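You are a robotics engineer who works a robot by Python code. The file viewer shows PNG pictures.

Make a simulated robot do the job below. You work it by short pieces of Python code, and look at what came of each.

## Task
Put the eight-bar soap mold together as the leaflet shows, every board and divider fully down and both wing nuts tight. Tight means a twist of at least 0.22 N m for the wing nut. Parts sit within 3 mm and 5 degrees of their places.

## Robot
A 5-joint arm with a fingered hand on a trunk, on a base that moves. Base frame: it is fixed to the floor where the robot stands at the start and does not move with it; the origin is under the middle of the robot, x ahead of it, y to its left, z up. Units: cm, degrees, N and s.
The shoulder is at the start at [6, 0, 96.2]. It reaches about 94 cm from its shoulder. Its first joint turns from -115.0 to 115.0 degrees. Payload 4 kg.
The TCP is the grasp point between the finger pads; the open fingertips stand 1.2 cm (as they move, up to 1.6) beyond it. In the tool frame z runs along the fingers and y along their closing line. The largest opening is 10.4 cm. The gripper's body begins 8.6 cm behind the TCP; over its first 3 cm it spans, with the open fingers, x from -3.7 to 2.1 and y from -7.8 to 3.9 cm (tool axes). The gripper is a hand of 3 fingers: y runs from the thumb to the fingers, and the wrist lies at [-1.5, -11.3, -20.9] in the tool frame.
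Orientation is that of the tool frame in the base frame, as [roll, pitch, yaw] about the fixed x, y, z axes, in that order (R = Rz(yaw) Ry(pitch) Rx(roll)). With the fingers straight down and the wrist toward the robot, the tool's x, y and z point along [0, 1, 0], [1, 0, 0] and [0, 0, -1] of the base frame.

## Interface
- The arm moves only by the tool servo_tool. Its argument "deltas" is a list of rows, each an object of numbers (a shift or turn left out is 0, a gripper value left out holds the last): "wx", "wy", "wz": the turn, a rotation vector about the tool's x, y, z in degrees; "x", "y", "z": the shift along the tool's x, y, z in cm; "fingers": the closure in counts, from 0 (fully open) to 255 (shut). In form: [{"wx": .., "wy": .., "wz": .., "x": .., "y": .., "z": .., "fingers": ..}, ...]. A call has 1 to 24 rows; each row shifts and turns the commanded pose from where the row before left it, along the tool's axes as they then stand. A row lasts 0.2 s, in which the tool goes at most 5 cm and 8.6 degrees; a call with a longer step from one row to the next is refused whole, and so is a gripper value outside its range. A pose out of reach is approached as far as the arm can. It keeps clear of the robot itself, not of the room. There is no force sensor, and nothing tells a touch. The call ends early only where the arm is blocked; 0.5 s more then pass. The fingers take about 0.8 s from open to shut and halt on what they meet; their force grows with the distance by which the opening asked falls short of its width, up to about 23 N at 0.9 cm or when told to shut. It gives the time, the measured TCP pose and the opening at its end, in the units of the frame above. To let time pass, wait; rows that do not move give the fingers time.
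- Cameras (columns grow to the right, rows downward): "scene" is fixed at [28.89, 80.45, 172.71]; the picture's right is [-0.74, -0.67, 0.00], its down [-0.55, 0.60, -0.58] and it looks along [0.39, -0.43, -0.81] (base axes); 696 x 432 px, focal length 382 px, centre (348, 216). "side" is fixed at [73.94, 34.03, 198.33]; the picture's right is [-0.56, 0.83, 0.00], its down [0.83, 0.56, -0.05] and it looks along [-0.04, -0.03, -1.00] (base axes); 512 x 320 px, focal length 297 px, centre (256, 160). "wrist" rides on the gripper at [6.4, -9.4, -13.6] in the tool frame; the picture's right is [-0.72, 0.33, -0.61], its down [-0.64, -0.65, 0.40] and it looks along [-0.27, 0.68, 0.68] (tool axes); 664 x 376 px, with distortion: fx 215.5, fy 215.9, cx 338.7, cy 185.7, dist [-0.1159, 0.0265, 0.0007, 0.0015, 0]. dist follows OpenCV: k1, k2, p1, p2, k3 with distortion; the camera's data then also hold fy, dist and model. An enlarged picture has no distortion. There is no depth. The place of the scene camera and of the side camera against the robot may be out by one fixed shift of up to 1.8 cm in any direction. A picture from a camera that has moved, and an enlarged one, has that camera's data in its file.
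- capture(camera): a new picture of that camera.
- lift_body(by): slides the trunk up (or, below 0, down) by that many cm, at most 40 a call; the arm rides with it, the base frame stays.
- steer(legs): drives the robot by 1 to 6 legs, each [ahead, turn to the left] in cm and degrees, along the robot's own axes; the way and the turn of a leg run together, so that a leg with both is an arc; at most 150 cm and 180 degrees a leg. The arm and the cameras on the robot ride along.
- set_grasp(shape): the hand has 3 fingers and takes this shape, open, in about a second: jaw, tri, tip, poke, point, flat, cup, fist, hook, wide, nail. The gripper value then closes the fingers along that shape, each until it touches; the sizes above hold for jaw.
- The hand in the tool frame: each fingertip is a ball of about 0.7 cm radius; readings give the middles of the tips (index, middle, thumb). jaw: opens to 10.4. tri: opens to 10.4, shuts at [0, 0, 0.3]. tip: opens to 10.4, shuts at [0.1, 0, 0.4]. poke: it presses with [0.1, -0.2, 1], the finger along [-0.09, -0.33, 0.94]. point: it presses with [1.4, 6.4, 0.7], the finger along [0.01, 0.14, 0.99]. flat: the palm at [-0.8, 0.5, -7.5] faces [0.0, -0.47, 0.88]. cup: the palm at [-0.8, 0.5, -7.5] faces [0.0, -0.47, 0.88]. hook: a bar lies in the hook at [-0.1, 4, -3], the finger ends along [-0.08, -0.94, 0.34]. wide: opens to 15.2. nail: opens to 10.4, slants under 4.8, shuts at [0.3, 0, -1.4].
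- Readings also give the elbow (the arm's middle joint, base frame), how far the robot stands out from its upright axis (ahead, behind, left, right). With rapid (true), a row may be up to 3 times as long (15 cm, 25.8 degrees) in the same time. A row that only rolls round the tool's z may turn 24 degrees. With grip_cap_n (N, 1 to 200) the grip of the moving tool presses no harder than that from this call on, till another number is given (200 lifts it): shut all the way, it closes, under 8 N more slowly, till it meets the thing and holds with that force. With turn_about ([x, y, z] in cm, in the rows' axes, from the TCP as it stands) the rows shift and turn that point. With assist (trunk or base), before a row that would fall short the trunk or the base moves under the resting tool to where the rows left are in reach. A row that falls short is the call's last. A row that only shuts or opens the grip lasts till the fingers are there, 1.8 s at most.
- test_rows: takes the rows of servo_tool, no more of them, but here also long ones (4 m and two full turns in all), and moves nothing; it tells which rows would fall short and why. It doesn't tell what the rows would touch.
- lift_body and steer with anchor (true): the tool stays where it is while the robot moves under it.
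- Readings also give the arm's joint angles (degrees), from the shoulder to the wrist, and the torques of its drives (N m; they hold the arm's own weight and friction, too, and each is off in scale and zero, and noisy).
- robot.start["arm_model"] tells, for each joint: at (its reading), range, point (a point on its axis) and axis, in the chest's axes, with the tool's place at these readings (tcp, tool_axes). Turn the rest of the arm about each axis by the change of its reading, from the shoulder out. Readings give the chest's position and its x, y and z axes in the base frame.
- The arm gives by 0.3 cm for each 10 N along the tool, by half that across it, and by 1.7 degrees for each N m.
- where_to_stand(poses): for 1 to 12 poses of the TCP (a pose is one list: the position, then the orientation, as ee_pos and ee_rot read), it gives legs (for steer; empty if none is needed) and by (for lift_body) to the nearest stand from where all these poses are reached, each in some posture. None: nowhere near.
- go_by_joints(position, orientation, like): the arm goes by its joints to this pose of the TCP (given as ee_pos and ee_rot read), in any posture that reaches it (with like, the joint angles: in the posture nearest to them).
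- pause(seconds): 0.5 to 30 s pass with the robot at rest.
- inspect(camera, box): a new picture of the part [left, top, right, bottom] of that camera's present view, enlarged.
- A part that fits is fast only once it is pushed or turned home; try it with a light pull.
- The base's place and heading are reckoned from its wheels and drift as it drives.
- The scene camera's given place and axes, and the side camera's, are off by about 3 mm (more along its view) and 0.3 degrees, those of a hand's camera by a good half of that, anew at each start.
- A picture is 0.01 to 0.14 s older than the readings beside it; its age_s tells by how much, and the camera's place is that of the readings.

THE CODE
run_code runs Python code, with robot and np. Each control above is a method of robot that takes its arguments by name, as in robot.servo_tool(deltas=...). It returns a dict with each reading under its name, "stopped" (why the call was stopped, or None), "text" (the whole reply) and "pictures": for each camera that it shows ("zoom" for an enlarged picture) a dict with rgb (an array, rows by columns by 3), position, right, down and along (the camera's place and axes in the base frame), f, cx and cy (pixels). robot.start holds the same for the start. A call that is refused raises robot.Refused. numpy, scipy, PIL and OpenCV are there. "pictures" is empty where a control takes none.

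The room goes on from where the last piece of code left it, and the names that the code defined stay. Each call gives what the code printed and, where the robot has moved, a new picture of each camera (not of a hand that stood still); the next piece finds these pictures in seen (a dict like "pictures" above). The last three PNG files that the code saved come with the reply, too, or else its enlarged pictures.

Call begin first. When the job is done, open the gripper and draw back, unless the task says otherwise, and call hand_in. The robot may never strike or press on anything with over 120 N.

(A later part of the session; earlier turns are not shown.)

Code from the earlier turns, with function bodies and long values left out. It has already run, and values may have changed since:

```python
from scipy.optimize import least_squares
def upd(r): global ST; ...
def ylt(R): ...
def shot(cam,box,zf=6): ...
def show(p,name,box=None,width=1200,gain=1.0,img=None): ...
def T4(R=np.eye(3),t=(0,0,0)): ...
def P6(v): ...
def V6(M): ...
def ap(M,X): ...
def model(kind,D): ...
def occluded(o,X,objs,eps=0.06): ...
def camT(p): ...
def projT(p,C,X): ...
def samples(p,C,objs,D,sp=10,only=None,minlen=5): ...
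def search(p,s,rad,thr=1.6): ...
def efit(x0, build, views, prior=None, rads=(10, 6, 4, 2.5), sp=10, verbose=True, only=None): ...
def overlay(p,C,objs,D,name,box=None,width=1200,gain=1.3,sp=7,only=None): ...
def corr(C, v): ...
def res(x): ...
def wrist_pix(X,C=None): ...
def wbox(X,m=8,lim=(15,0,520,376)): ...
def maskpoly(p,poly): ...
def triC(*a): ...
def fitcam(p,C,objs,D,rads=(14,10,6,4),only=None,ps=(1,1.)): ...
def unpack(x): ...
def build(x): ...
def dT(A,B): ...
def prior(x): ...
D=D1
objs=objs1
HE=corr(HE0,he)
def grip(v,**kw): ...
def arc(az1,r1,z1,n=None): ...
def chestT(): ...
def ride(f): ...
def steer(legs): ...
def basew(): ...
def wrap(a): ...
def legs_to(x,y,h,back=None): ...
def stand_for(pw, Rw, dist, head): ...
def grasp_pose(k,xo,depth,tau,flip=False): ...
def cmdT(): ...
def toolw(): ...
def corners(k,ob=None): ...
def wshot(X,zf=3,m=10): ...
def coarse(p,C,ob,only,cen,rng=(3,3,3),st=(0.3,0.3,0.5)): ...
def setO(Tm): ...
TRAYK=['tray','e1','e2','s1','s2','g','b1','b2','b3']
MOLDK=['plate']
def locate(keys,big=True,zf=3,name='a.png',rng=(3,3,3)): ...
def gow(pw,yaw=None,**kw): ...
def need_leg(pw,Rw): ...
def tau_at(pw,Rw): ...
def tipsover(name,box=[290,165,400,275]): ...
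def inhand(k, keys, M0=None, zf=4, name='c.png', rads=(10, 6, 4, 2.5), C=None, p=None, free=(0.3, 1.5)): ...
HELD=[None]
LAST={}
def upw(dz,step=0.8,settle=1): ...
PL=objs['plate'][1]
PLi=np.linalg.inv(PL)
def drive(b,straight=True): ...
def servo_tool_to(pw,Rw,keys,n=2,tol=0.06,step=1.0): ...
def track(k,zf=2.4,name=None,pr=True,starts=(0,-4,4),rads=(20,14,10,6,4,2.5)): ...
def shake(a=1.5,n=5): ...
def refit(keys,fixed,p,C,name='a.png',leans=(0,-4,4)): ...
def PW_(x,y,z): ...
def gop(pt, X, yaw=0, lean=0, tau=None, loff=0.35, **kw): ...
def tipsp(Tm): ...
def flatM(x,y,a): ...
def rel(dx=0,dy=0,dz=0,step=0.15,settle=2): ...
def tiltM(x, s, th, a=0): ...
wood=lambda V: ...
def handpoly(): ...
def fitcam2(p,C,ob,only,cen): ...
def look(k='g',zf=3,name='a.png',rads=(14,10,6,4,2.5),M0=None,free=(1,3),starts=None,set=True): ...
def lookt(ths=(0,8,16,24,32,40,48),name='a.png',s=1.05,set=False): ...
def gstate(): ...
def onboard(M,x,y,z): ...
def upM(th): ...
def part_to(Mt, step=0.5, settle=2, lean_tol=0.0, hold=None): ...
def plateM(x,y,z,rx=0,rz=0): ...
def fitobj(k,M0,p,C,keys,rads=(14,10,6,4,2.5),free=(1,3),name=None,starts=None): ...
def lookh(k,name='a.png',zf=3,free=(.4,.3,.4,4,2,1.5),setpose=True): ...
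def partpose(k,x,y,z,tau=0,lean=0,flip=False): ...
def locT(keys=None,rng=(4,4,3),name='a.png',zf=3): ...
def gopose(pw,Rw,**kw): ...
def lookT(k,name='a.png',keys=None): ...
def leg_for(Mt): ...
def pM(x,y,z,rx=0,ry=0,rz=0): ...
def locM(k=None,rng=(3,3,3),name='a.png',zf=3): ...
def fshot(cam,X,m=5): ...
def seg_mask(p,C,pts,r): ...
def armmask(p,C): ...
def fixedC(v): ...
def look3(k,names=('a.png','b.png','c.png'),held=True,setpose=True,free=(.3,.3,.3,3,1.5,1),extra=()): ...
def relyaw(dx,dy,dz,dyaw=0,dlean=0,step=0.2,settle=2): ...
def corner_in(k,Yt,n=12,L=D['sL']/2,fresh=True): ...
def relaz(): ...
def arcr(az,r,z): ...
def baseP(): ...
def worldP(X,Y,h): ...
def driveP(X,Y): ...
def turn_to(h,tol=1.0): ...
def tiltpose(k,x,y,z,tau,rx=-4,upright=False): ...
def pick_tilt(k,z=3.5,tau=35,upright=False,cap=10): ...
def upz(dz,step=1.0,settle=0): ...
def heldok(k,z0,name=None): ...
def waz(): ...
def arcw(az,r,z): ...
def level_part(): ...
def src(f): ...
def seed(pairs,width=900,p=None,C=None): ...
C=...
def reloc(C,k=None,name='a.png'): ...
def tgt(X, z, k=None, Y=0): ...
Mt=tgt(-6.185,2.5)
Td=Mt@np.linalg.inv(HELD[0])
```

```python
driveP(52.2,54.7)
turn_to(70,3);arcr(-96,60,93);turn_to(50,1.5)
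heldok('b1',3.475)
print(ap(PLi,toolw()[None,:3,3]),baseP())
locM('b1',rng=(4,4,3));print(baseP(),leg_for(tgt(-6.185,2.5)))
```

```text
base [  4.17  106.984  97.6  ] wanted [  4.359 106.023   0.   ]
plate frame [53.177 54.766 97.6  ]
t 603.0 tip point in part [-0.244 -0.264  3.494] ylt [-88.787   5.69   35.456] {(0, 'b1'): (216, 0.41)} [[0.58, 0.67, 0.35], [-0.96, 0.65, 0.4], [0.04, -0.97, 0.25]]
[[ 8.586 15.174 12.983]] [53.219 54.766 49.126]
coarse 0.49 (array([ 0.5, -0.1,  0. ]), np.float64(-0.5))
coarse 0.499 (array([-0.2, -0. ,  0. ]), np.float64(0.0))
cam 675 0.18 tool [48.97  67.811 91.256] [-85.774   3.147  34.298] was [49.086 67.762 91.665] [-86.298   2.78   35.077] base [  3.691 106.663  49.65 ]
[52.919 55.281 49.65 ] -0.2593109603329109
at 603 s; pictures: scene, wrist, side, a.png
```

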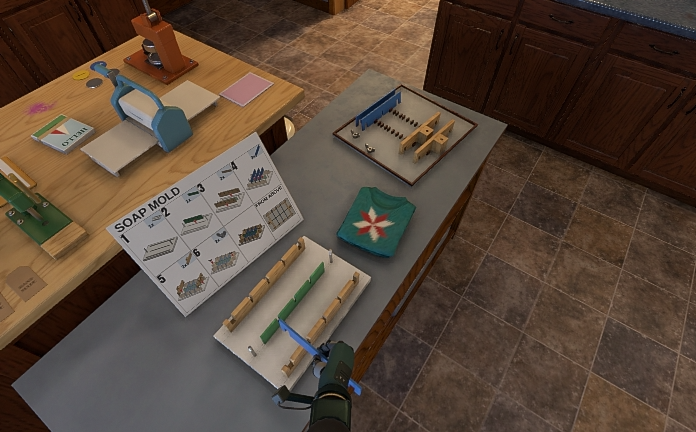

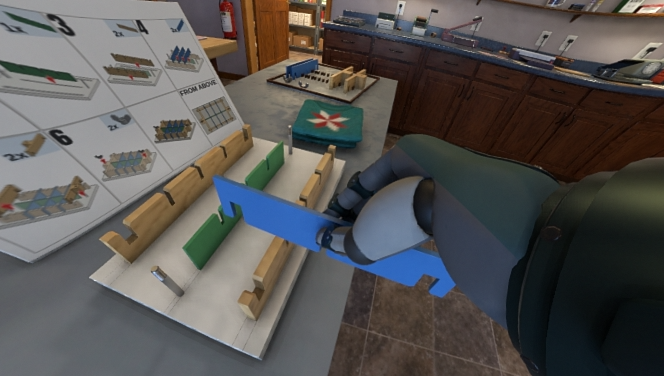

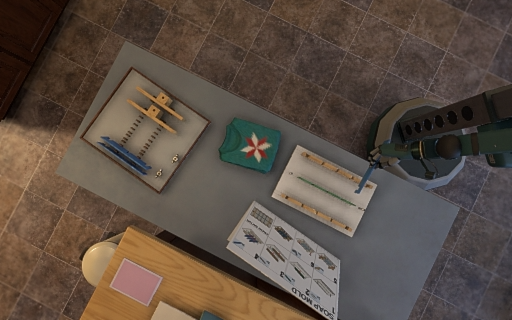

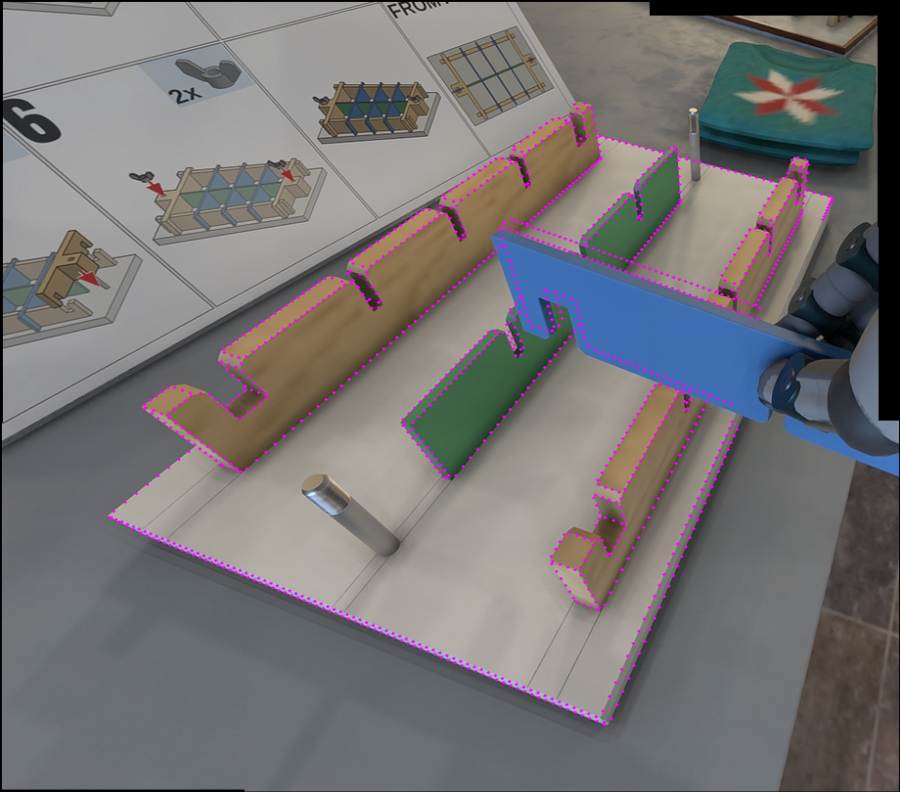

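```python
lookh('b1',name=None)
print(part_to(tgt(-6.185,9.0),step=2.0,settle=0))
print(part_to(tgt(-6.185,6.2),step=1.0))
M=look3('b1')
print(leg_for(tgt(-6.185,2.5)))
```

```text
coarse 0.557 (array([ 0.2, -0. ,  0. ]), np.float64(0.0))
cam 696 0.19 fit b1 (191, 0.48, 0.91) 
   b1 [  9.025  14.886   8.802   2.374   1.249 -94.325] ends [ 9.861 25.94   9.043] [8.189 3.833 8.56 ] 
     tool [-93.052   3.15   34.306] held [-0.25  -0.267  3.494] [-88.793   5.55   35.507]
0.43772408472307806
0.43528088006551213
coarse 0.595 (array([ 0.2, -0. ,  0. ]), np.float64(0.0))
cam 651 0.33 fit b1 (188, 0.39, 0.97) 
   b1 [ -6.11    0.142   6.049  -0.108   0.686 -89.569] ends [-6.193 11.229  6.182] [ -6.026 -10.944   5.917] 
     tool [-88.812   5.92   34.643] held [-0.205 -0.25   3.518] [-89.315   5.82   35.334]
=>  b1 [ -6.113   0.165   6.047  -0.194   0.444 -89.399] ends [-6.23  11.252  6.133] [ -5.997 -10.922   5.961] 
      [(189, 0.34), (102, 0.38), (50, 0.31)] [(379, 0.22), (368, 0.11), (328, 0.1)] plate shift [0.104 0.076 0.005]
1.1156881328855952
at 607 s; pictures: scene, wrist, side, a.png, b.png, c.png
```

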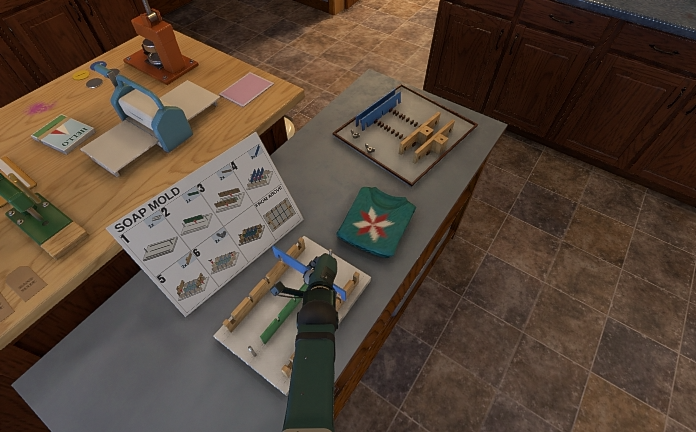

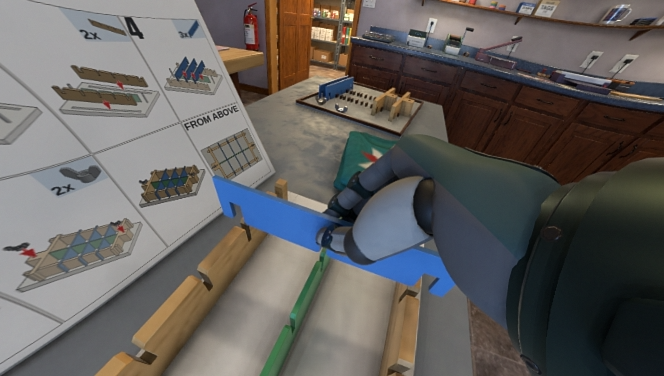

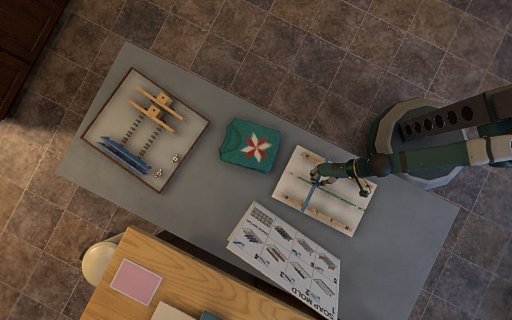

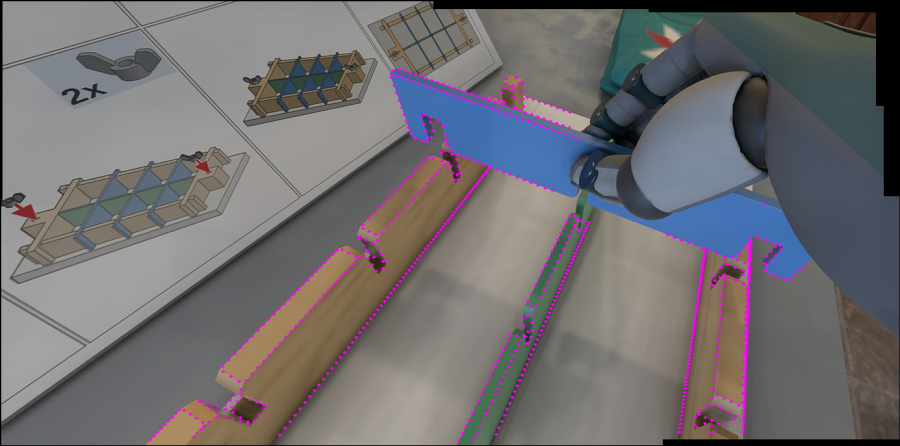

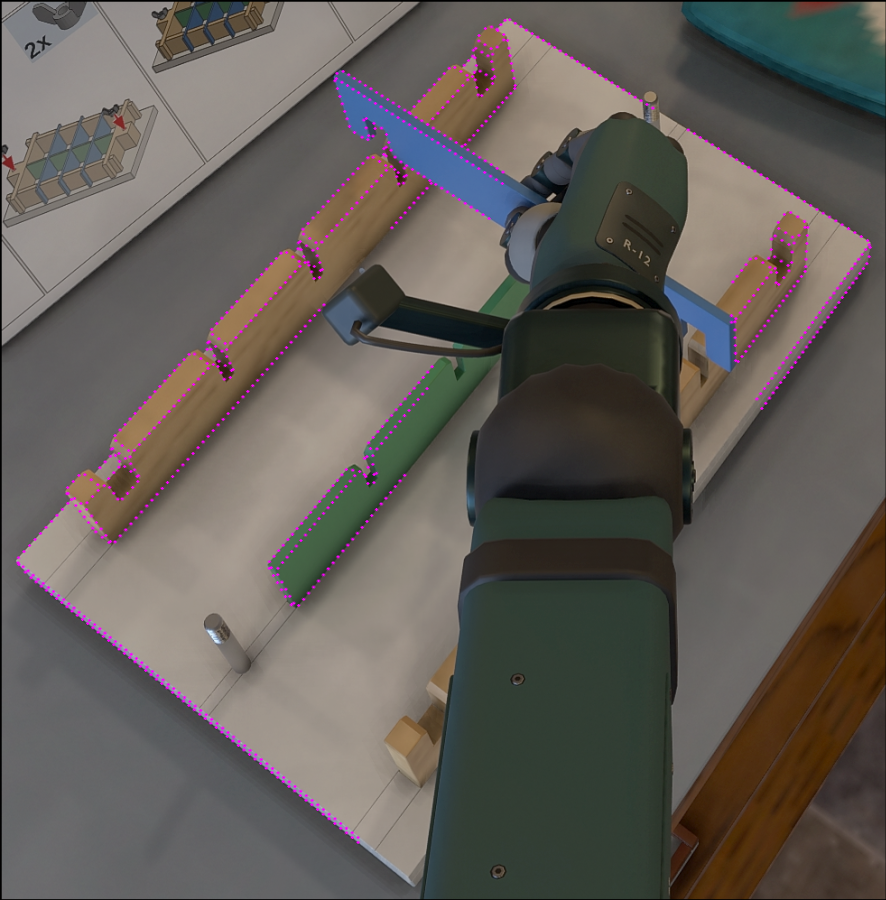

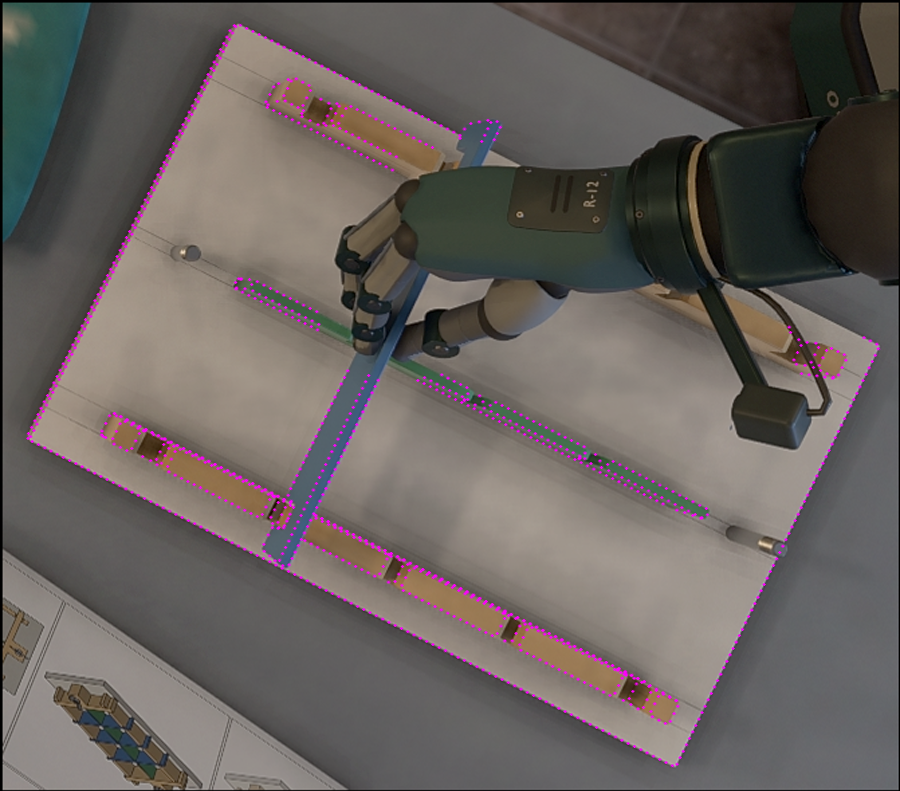

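```python
for k in ['g','s1','s2']: print(k,V6(PLi@objs[k][1]))
print(part_to(tgt(-6.185,5.3),step=0.3))
M=lookh('b1')
```

```text
g [ 0.021 -0.025 -0.961 -0.014  0.039 -0.062]
s1 [ 0.029  9.121 -0.931  0.172  0.093 -0.079]
s2 [ 0.028 -9.113 -0.933 -0.009  0.017 -0.028]
-1.2170203861669342
coarse 0.577 (array([ 0.2, -0. ,  0. ]), np.float64(-0.5))
cam 656 0.25 fit b1 (190, 0.35, 0.99) 
   b1 [ -6.227   0.041   5.241  -0.619  -0.579 -89.761] ends [-6.273 11.128  5.129] [ -6.181 -11.046   5.353] 
     tool [-89.331   6.335  35.594] held [-0.149 -0.249  3.529] [-89.506   5.711  35.018]
at 608 s; pictures: scene, wrist, side, a.png
```

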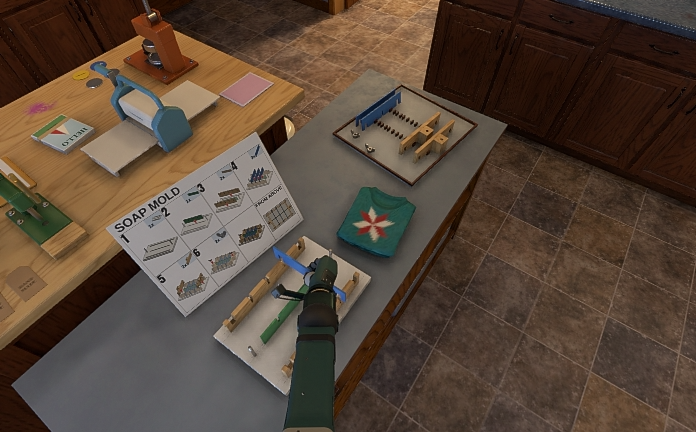

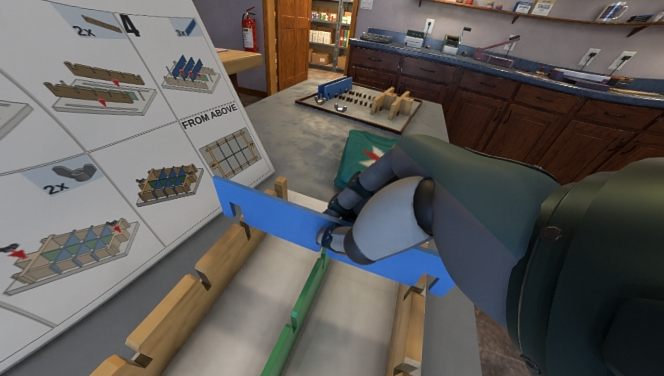

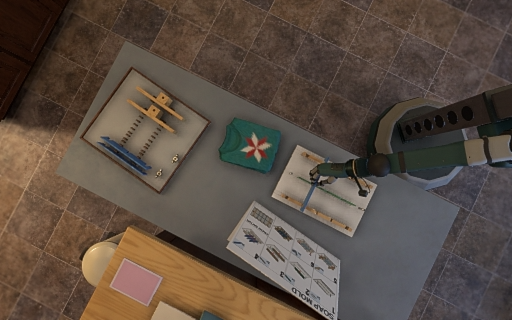

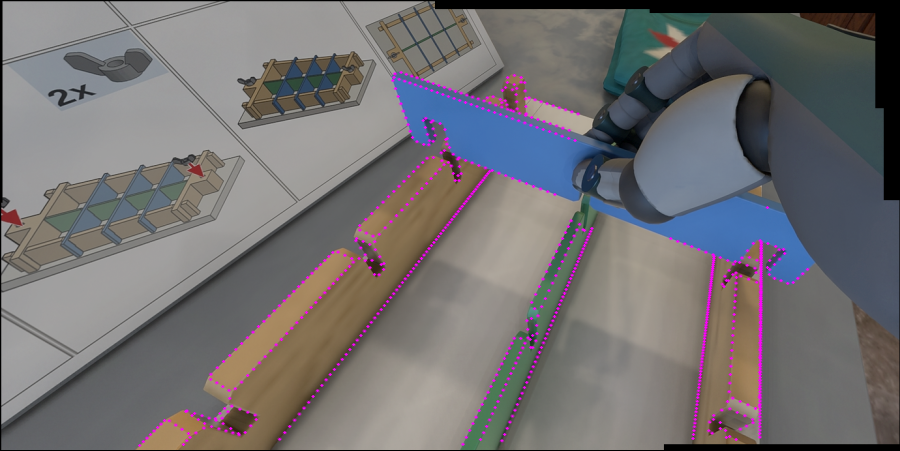

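```python
rel(0.05,-0.04,-0.9,step=0.2)
M=lookh('b1',name=None)
v=V6(PLi@M)
if v[2]<4.6:
    rel(np.clip(-6.16-v[0],-.1,.1),np.clip(-v[1],-.05,.05),-1.45,step=0.25)
    M=lookh('b1')
```

```text
coarse 0.531 (array([0.2, 0.2, 0. ]), np.float64(0.0))
cam 604 0.24 fit b1 (186, 0.32, 1.0) 
   b1 [ -6.298  -0.001   4.366  -0.739  -0.39  -89.879] ends [-6.322 11.087  4.291] [ -6.275 -11.088   4.441] 
     tool [-89.349   6.388  35.528] held [-0.171 -0.254  3.523] [-89.427   5.645  35.143]
coarse 0.566 (array([-0., -0.,  0.]), np.float64(0.0))
cam 635 0.27 fit b1 (168, 0.31, 0.99) 
   b1 [ -6.194   0.001   3.01   -0.828  -0.67  -89.65 ] ends [-6.261 11.087  2.881] [ -6.126 -11.086   3.14 ] 
     tool [-89.316   6.369  35.55 ] held [-0.13  -0.255  3.522] [-89.592   5.537  34.881]
at 611 s; pictures: scene, wrist, side, a.png
```

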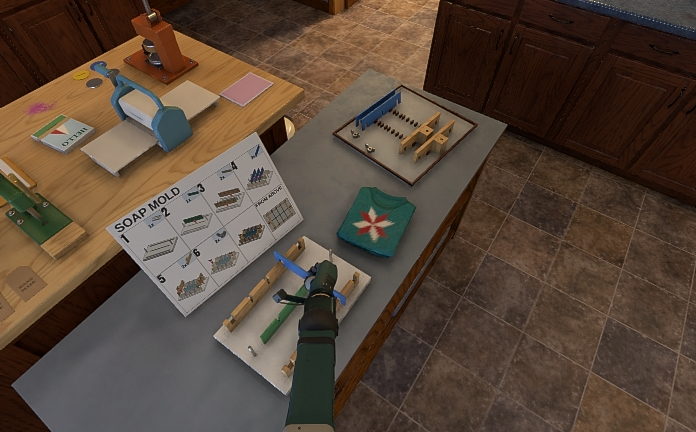

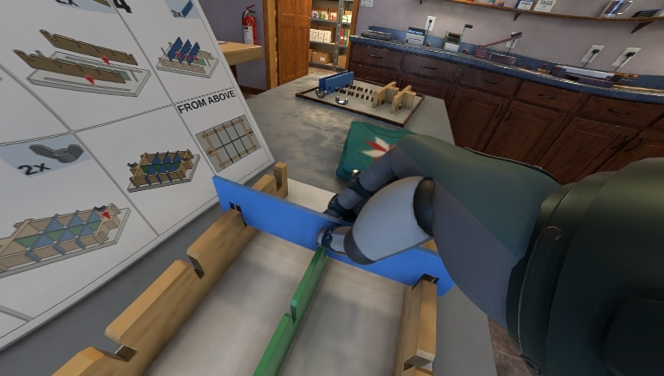

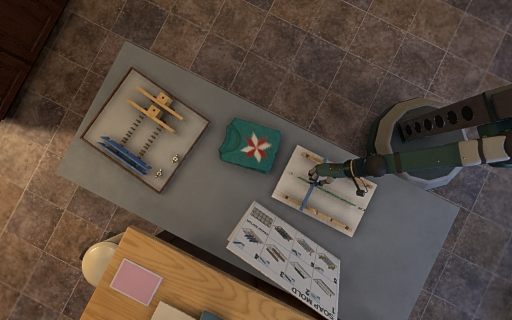

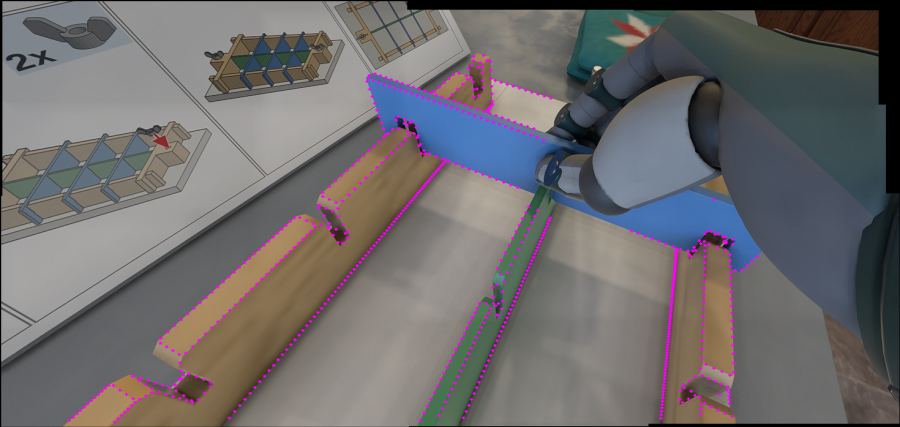

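```python
rel(0.02,0,-0.75,step=0.15)
M=lookh('b1');print(np.round(tipsp(LAST['Tm']),2))
```

```text
coarse 0.542 (array([ 0.2, -0. ,  0. ]), np.float64(0.0))
cam 577 0.24 fit b1 (150, 0.26, 1.0) 
   b1 [ -6.151   0.002   2.325  -0.937  -0.751 -89.509] ends [-6.246 11.088  2.179] [ -6.056 -11.084   2.47 ] 
     tool [-89.294   6.381  35.491] held [-0.09  -0.247  3.524] [-89.702   5.44   34.741]
[[-6.96 -0.34  6.26]
 [-7.06  0.88  5.33]
 [-5.37  0.17  5.85]]
at 613 s; pictures: scene, wrist, side, a.png
```

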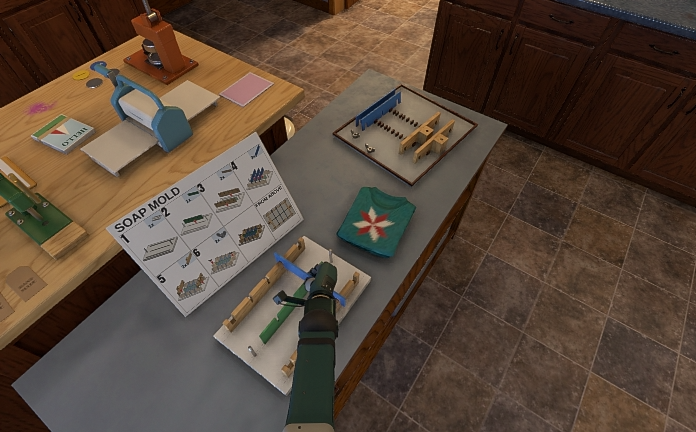

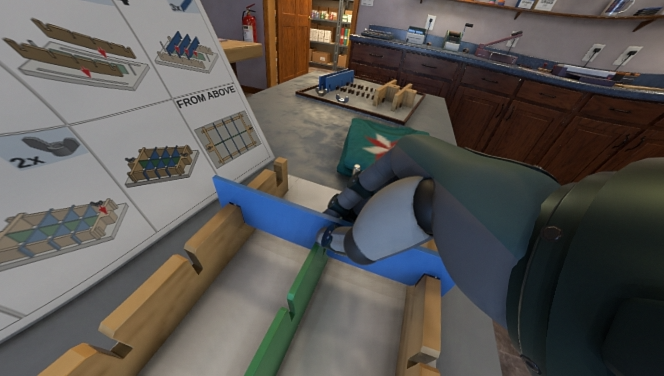

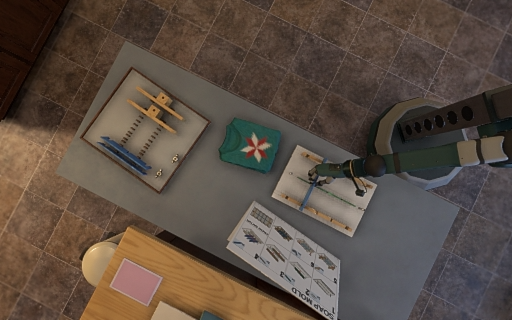

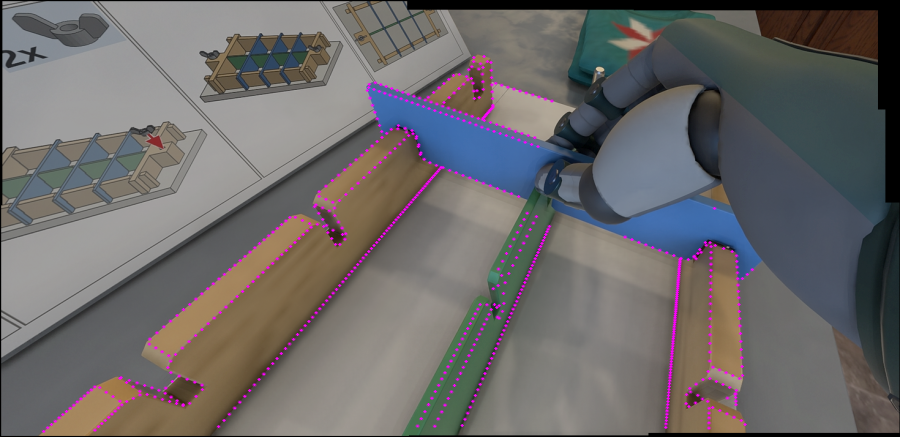

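```python
rel(0.0,0,-0.12,step=0.12)
grip(215)
upd(robot.pause(seconds=0.6))
def drops(X,k,zs=(0,0.5,1.0,1.6,2.2)):
    v=V6(PLi@objs[k][1]);return [pM(X,0,z,rz=90*np.sign(v[5])) for z in zs]
M=look('b1',starts=drops(-6.16,'b1'),free=(.4,2))
```

```text
215 w 2.17 [[0.66, 1.53, 0.42], [-0.99, 1.63, 0.43], [0.02, -1.91, 0.18]]
coarse 0.495 (array([ 0.2, -0. ,  0. ]), np.float64(0.5))
cam 552 0.23 fit b1 (153, 0.36, 0.95) b1 [ -6.112  -0.135   2.275   0.053  -1.32  -90.076] tool [-89.367   6.386  35.494] tips [[-7.79, -0.42, 6.4], [-8.02, 0.91, 5.45], [-4.39, 0.22, 5.74]]
at 615 s; pictures: scene, wrist, side, a.png
```

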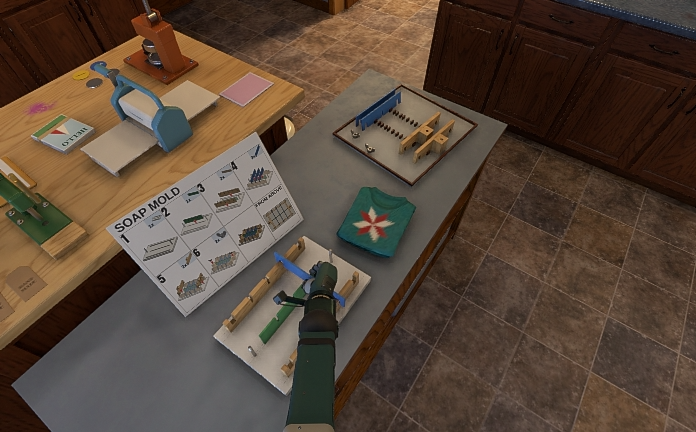

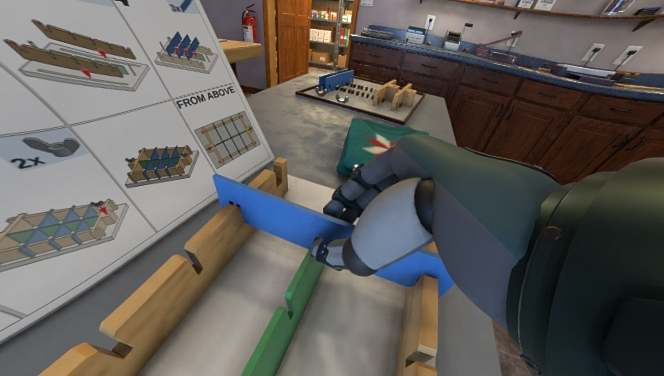

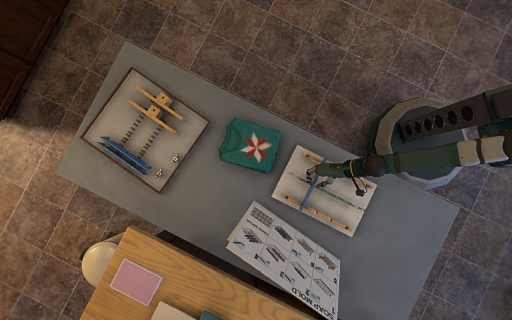

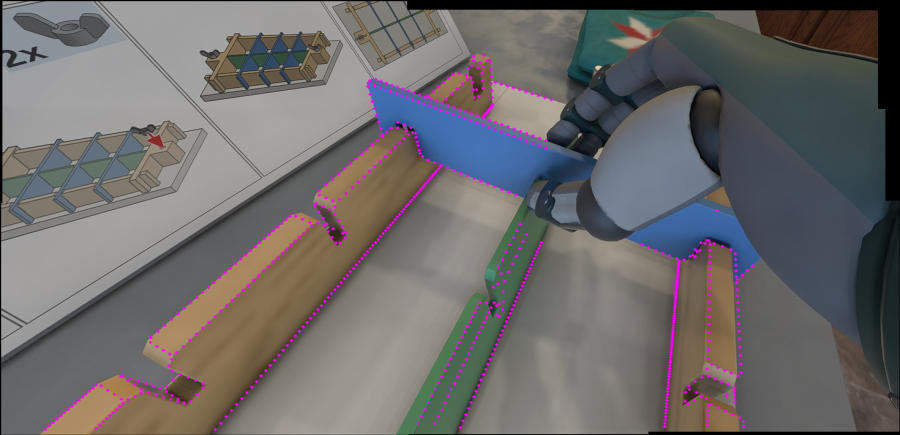

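```python
rel(0.0,0.05,0.8,step=0.2)
M=look('b1',starts=drops(-6.16,'b1'),free=(.4,2))
```

```text
coarse 0.401 (array([0.2, 0.2, 0. ]), np.float64(-0.5))
cam 612 0.33 fit b1 (170, 0.13, 1.0) b1 [ -6.136   0.034   0.072  -0.203  -0.094 -89.943] tool [-89.307   6.362  35.449] tips [[-7.8, -0.54, 6.9], [-8.03, 0.79, 5.95], [-4.67, 0.05, 6.22]]
at 617 s; pictures: scene, wrist, side, a.png
```

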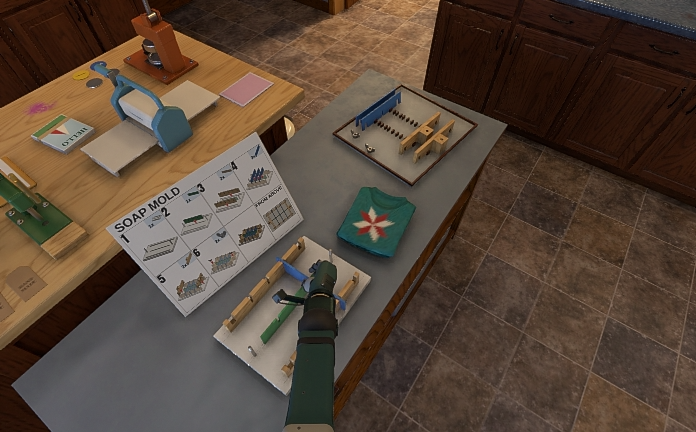

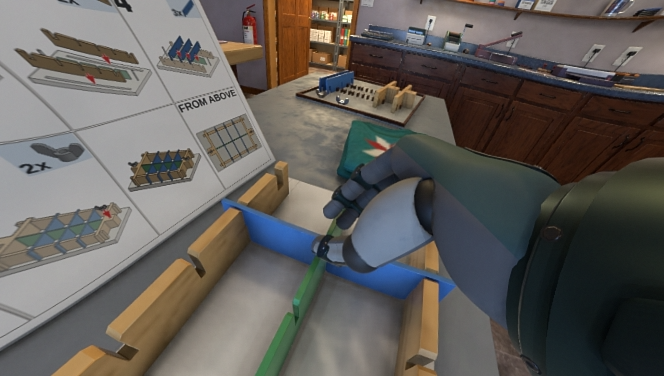

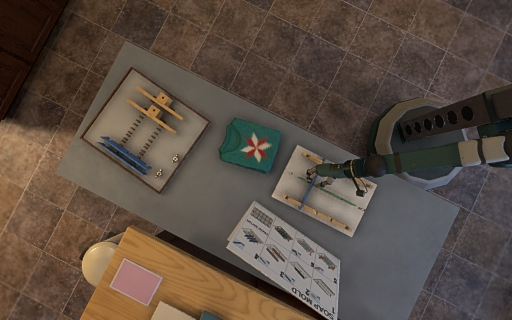

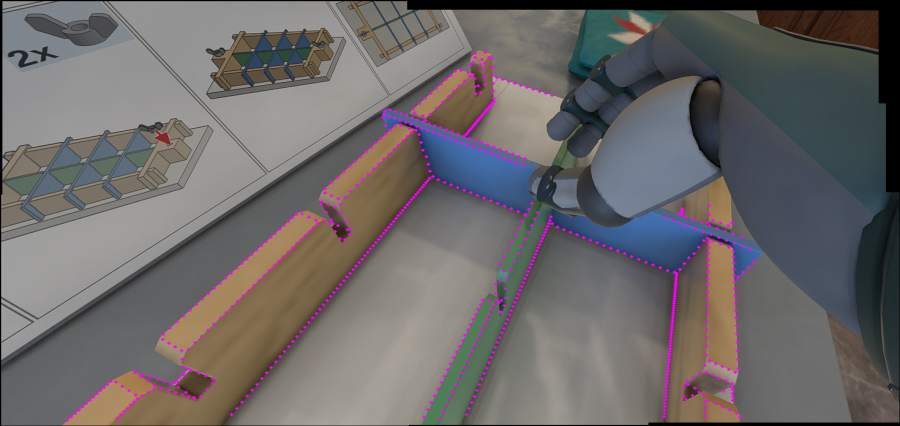

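```python
rel(0,0,2,step=1,settle=0);rel(3,3,5,step=2,settle=1)
M=look3('b1',held=False,names=('a.png',None,'c.png'))
MOLDK.append('b1')
for k in MOLDK[1:]: print(k,V6(PLi@objs[k][1]))
print(TRAYK,[ (k,V6(objs[k][1])) for k in TRAYK])
```

```text
coarse 0.567 (array([ 0.2, -0. ,  0. ]), np.float64(0.0))
cam 565 0.26 =>  b1 [ -6.13    0.017   0.071  -0.181  -0.089 -90.086] ends [-6.113 11.104  0.054] [ -6.146 -11.071   0.088] 
      [(124, 0.14), (73, 0.17), (88, 0.28)] [(259, 0.15), (393, 0.11), (342, 0.14)] plate shift [0.104 0.076 0.012]
g [ 0.023 -0.018 -0.961 -0.34   0.039 -0.062]
s2 [ 0.023 -9.122 -0.933 -0.048  0.017 -0.028]
s1 [ 0.031  9.12  -0.931  0.247  0.093 -0.079]
b1 [ -6.13    0.017   0.071  -0.181  -0.089 -90.086]
['tray', 'e1', 'e2', 'b2', 'b3'] [('tray', array([ 85.301, -12.457,  76.85 ,  -0.001,  -0.   ,  89.221])), ('e1', array([ 73.22 , -12.276,  76.841,   0.038,   0.026,  89.187])), ('e2', array([ 79.297, -12.359,  76.842,   0.054,  -0.003,  89.198])), ('b2', array([ 96.597, -12.623,  76.857,   7.994,  -0.032,  89.228])), ('b3', array([ 99.749, -12.654,  76.841,  -0.081,  -0.026,  89.168]))]
at 619 s; pictures: scene, wrist, side, a.png, c.png
```

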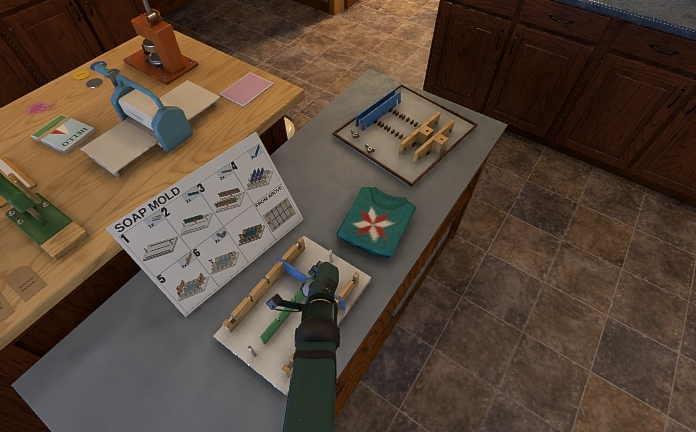

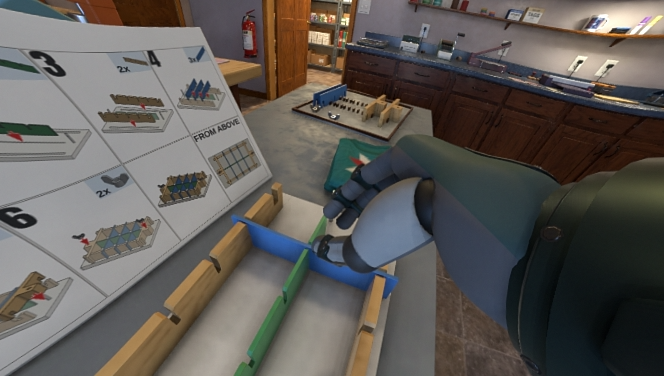

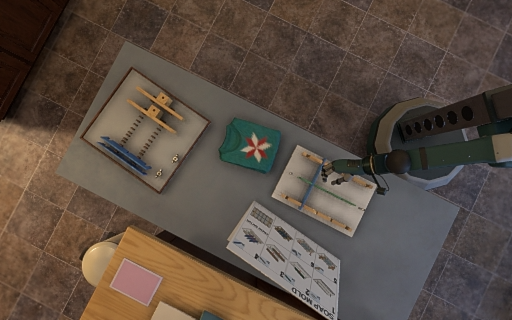

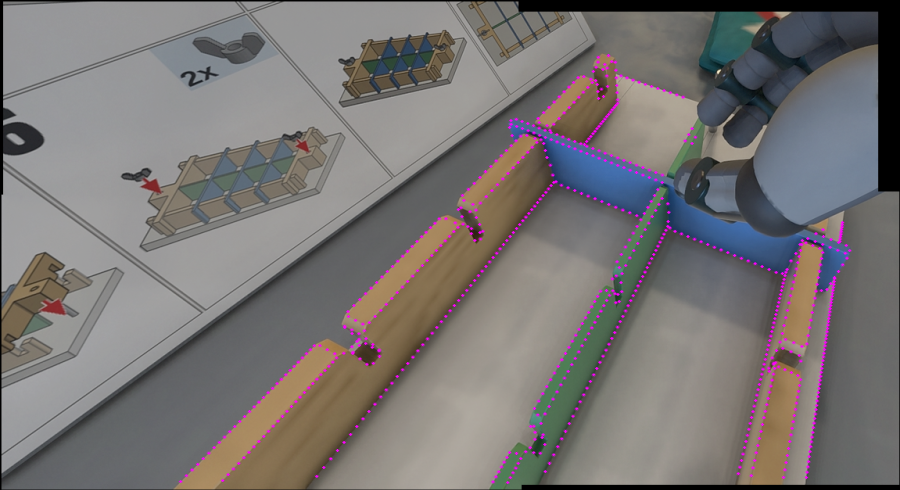

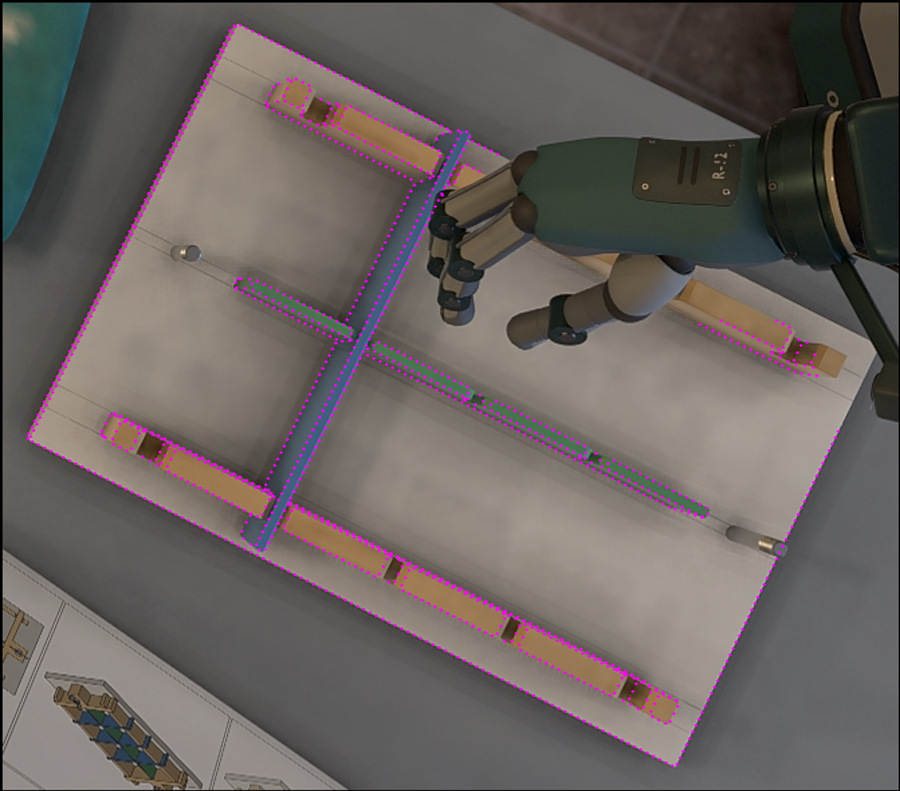

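```python
def homeward():
    upz(97-toolw()[2,3],step=2.5);arcr(-90,54,98)
    turn_to(97.3,2);driveP(-15,55);locM(None,rng=(4,4,3),name=None);print(baseP())
    arcr(-50,52,100);driveP(-126,55);turn_to(60,2);gow([80,-24,97],tau=20)
homeward()
locT(rng=(6,6,4))
```

```text
base [13.304 37.361 98.794] wanted [12.565 39.326  0.   ]
plate frame [-17.042  54.515  98.794]
coarse 0.526 (array([0.2, 0.8, 0. ]), np.float64(1.5))
coarse 0.537 (array([-0., -0.,  0.]), np.float64(0.0))
cam 742 0.21 tool [65.378 50.951 96.095] [-31.446   6.36   34.839] was [65.78  51.546 96.075] [-30.049   6.03   35.827] base [12.572 38.05  97.398]
[-16.266  55.154  97.398]
base [ 25.522 -71.086  97.149] wanted [ 26.611 -70.782   0.   ]
plate frame [-126.164   56.118   97.149]
coarse 0.543 (array([ 0.9, -0.9,  0. ]), np.float64(1.0))
coarse 0.549 (array([-0., -0.,  0.]), np.float64(0.0))
cam 954 0.68 tool [ 79.28  -22.877  96.182] [14.325  5.998 20.604] was [ 80. -24.  97.] [14.606  6.03  20.   ] base [ 24.578 -69.566  58.835]
at 642 s; pictures: scene, wrist, side, a.png
```

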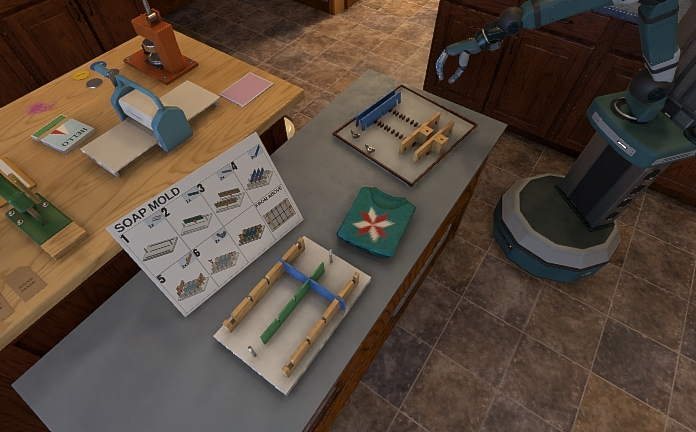

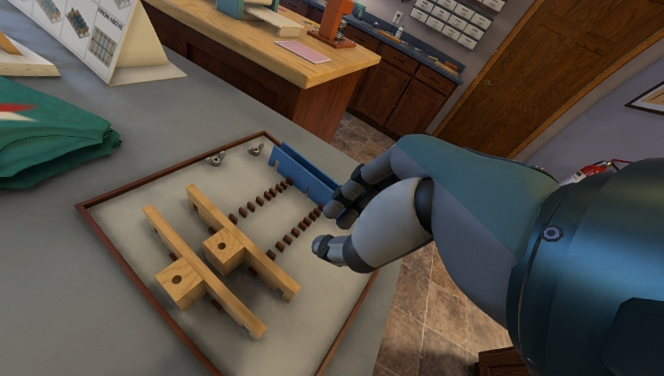

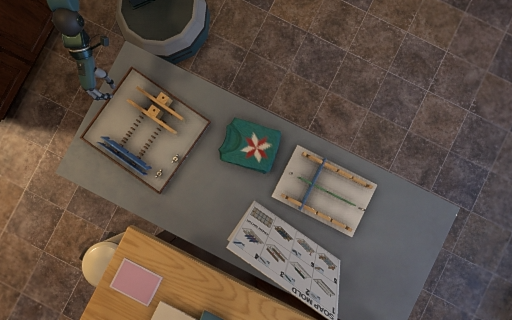

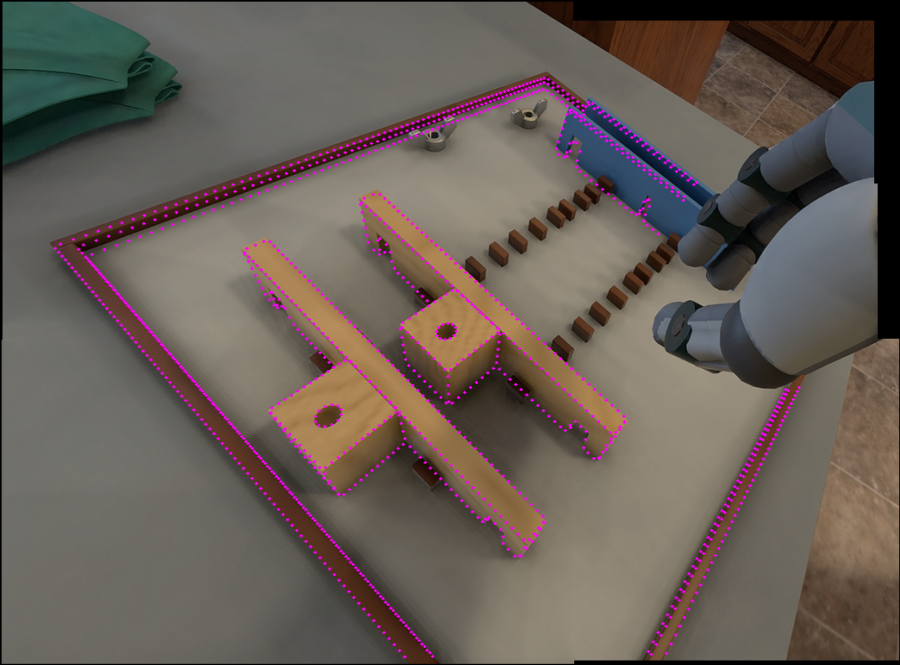

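```python
for k in ('b3','b2'):
    pg,Rg=tiltpose(k,0,-0.15,3.5,35,upright=True);print(k,pg,ylt(Rg))
    for dist in (62,64,66,67):
        b=stand_for(pg,Rg,dist,36.5);print(dist,b,ap(PLi,np.array([[b[0],b[1],0]]))[0][:2], 'd corner',np.linalg.norm(ap(PLi,np.array([[b[0],b[1],0]]))[0][:2]-[-100.5,18.6]))
print(basew(),baseP())
```

```text
b3 [ 99.92  -12.857  80.627] [ 1.465 -3.276 35.066]
62 [ 37.974 -70.308  36.5  ] [-126.967   43.668] d corner 36.45421223241842
64 [ 36.456 -71.61   36.5  ] [-128.067   45.338] d corner 38.4040236734032
66 [ 34.938 -72.912  36.5  ] [-129.166   47.009] d corner 40.35874724428611
67 [ 34.179 -73.563  36.5  ] [-129.716   47.844] d corner 41.33773338656228
b2 [ 96.769 -12.825  80.643] [ 1.525 -3.276 35.066]
62 [ 34.879 -70.336  36.5  ] [-126.604   46.742] d corner 38.38436499137139
64 [ 33.362 -71.64   36.5  ] [-127.705   48.411] d corner 40.35860972470616
66 [ 31.845 -72.944  36.5  ] [-128.806   50.081] d corner 42.33527231554353
67 [ 31.087 -73.595  36.5  ] [-129.357   50.915] d corner 43.32440690409012
[ 24.578 -69.566  58.835] [-124.536   56.862   58.835]
at 642 s; pictures: none, as the robot has not moved
```

```python
arcr(10,55,98)
drive([35.7,-72.3]);turn_to(40,2)
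pg,Rg=tiltpose('b3',0,-0.15,3.5,35,upright=True)
gopose(pg+[-6,-5,12],Rg,step=3)
p,C=locT(rng=(3,3,3),name=None);print(tau_at(pg,Rg))
gopose(pg+[0,0,5],Rg,step=2,settle=2)
p,C=locT(rng=(1.5,1.5,1),name=None);refit(['b2','b3'],['tray','e1','e2'],p,C)
```

```text
base [ 35.341 -72.21  -13.702] wanted [35.7, -72.3]
coarse 0.681 (array([ 0.6, -0.3,  0. ]), np.float64(-1.0))
coarse 0.706 (array([-0., -0.,  0.]), np.float64(0.0))
cam 825 0.24 tool [ 93.428 -17.32   92.353] [ 1.993 -3.851 34.243] was [ 93.92  -17.857  92.627] [ 1.465 -2.976 34.737] base [ 35.373 -72.203  40.483]
34.3875213391099
coarse 0.709 (array([0., 0., 0.]), np.float64(0.5))
coarse 0.711 (array([-0., -0.,  0.]), np.float64(0.0))
cam 1097 0.17 tool [100.059 -12.951  85.584] [ 1.249 -3.629 34.463] was [ 99.92  -12.857  85.627] [ 1.465 -2.976 34.647] base [ 35.278 -72.063  40.268]
b2 (array([-0.002,  0.027, -0.   ,  0.302,  0.   ,  0.007]), 353, 0.11) [ 96.57  -12.625  76.861   8.295  -0.033  89.234]
b3 (array([-0.006, -0.007, -0.001,  0.035,  0.   ,  0.061]), 246, 0.18) [ 99.756 -12.66   76.84   -0.047  -0.026  89.228]
at 658 s; pictures: scene, wrist, side, a.png
```

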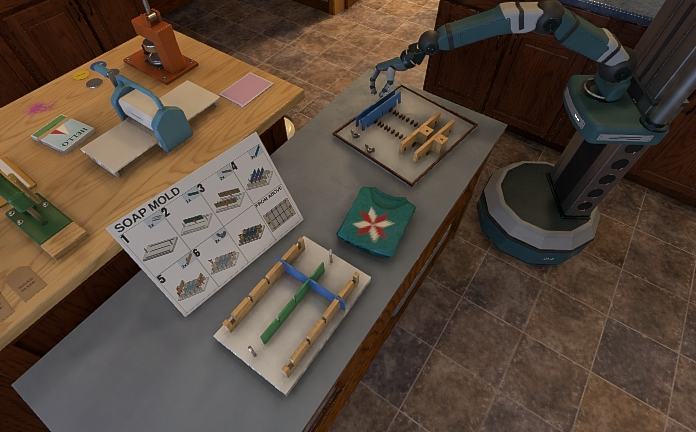

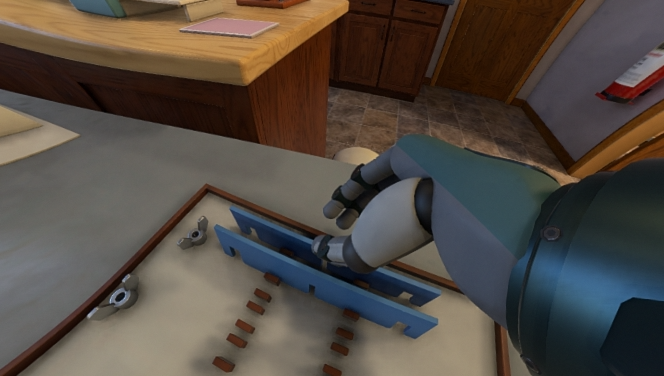

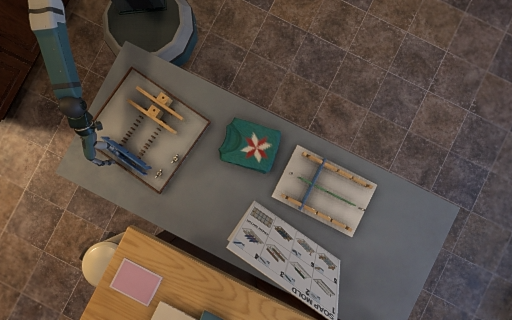

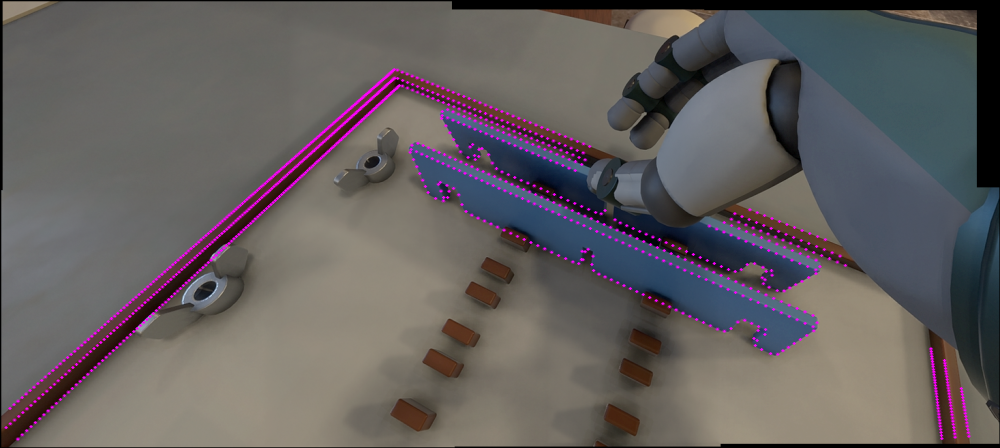

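```python
NUTV=[]
pn=shot('wrist',[70,200,230,335],6);NUTV.append((pn,LAST['C'].copy()));show(pn,'c.png',width=1100,gain=1.4)
grip(220)
pick_tilt('b3',3.5,34.5,upright=True)
```

```text
220 w 1.4 [[0.65, 1.4, 0.42], [-1.16, 1.5, 0.42], [0.03, -1.33, 0.18]]
cam 1032 0.16 tool [ 99.951 -12.843  83.739] [ 1.332 -3.648 34.548] was [ 99.925 -12.862  83.828] [ 1.496 -2.996 34.432] base [ 35.134 -71.858  40.104]
coarse 0.617 (array([ 0.2, -0. ,  0. ]), np.float64(0.5))
cam 725 0.18 tool [ 99.862 -13.015  80.642] [ 1.565 -3.881 34.074] was [ 99.928 -12.86   80.628] [ 1.496 -2.996 34.201] base [ 35.14  -72.091  40.173]
wanted [ 99.928 -12.86   80.628] [ 1.496 -3.296 34.565]
[[0.65, 1.4, 0.42], [-1.16, 1.5, 0.42], [0.0, -1.5, 0.25]]
255 w 0.34 [[0.64, 0.78, 0.4], [-1.12, 0.86, 0.32], [-0.07, -0.82, 0.26]]
t 664.1 tip point in part [-0.152 -0.094  3.524] ylt [-88.597  -3.547  34.956] {(0, 'b3'): (198, 0.07)} [[0.64, 0.78, 0.4], [-1.12, 0.86, 0.32], [-0.02, -0.68, 0.3]]
t 666.1 tip point in part [-0.156 -0.096  3.525] ylt [-88.587  -3.521  34.914] {(0, 'b3'): (198, 0.08)} [[0.64, 0.78, 0.4], [-1.12, 0.86, 0.32], [-0.02, -0.68, 0.3]]
at 666 s; pictures: scene, wrist, side, c.png, a.png, b.png
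```

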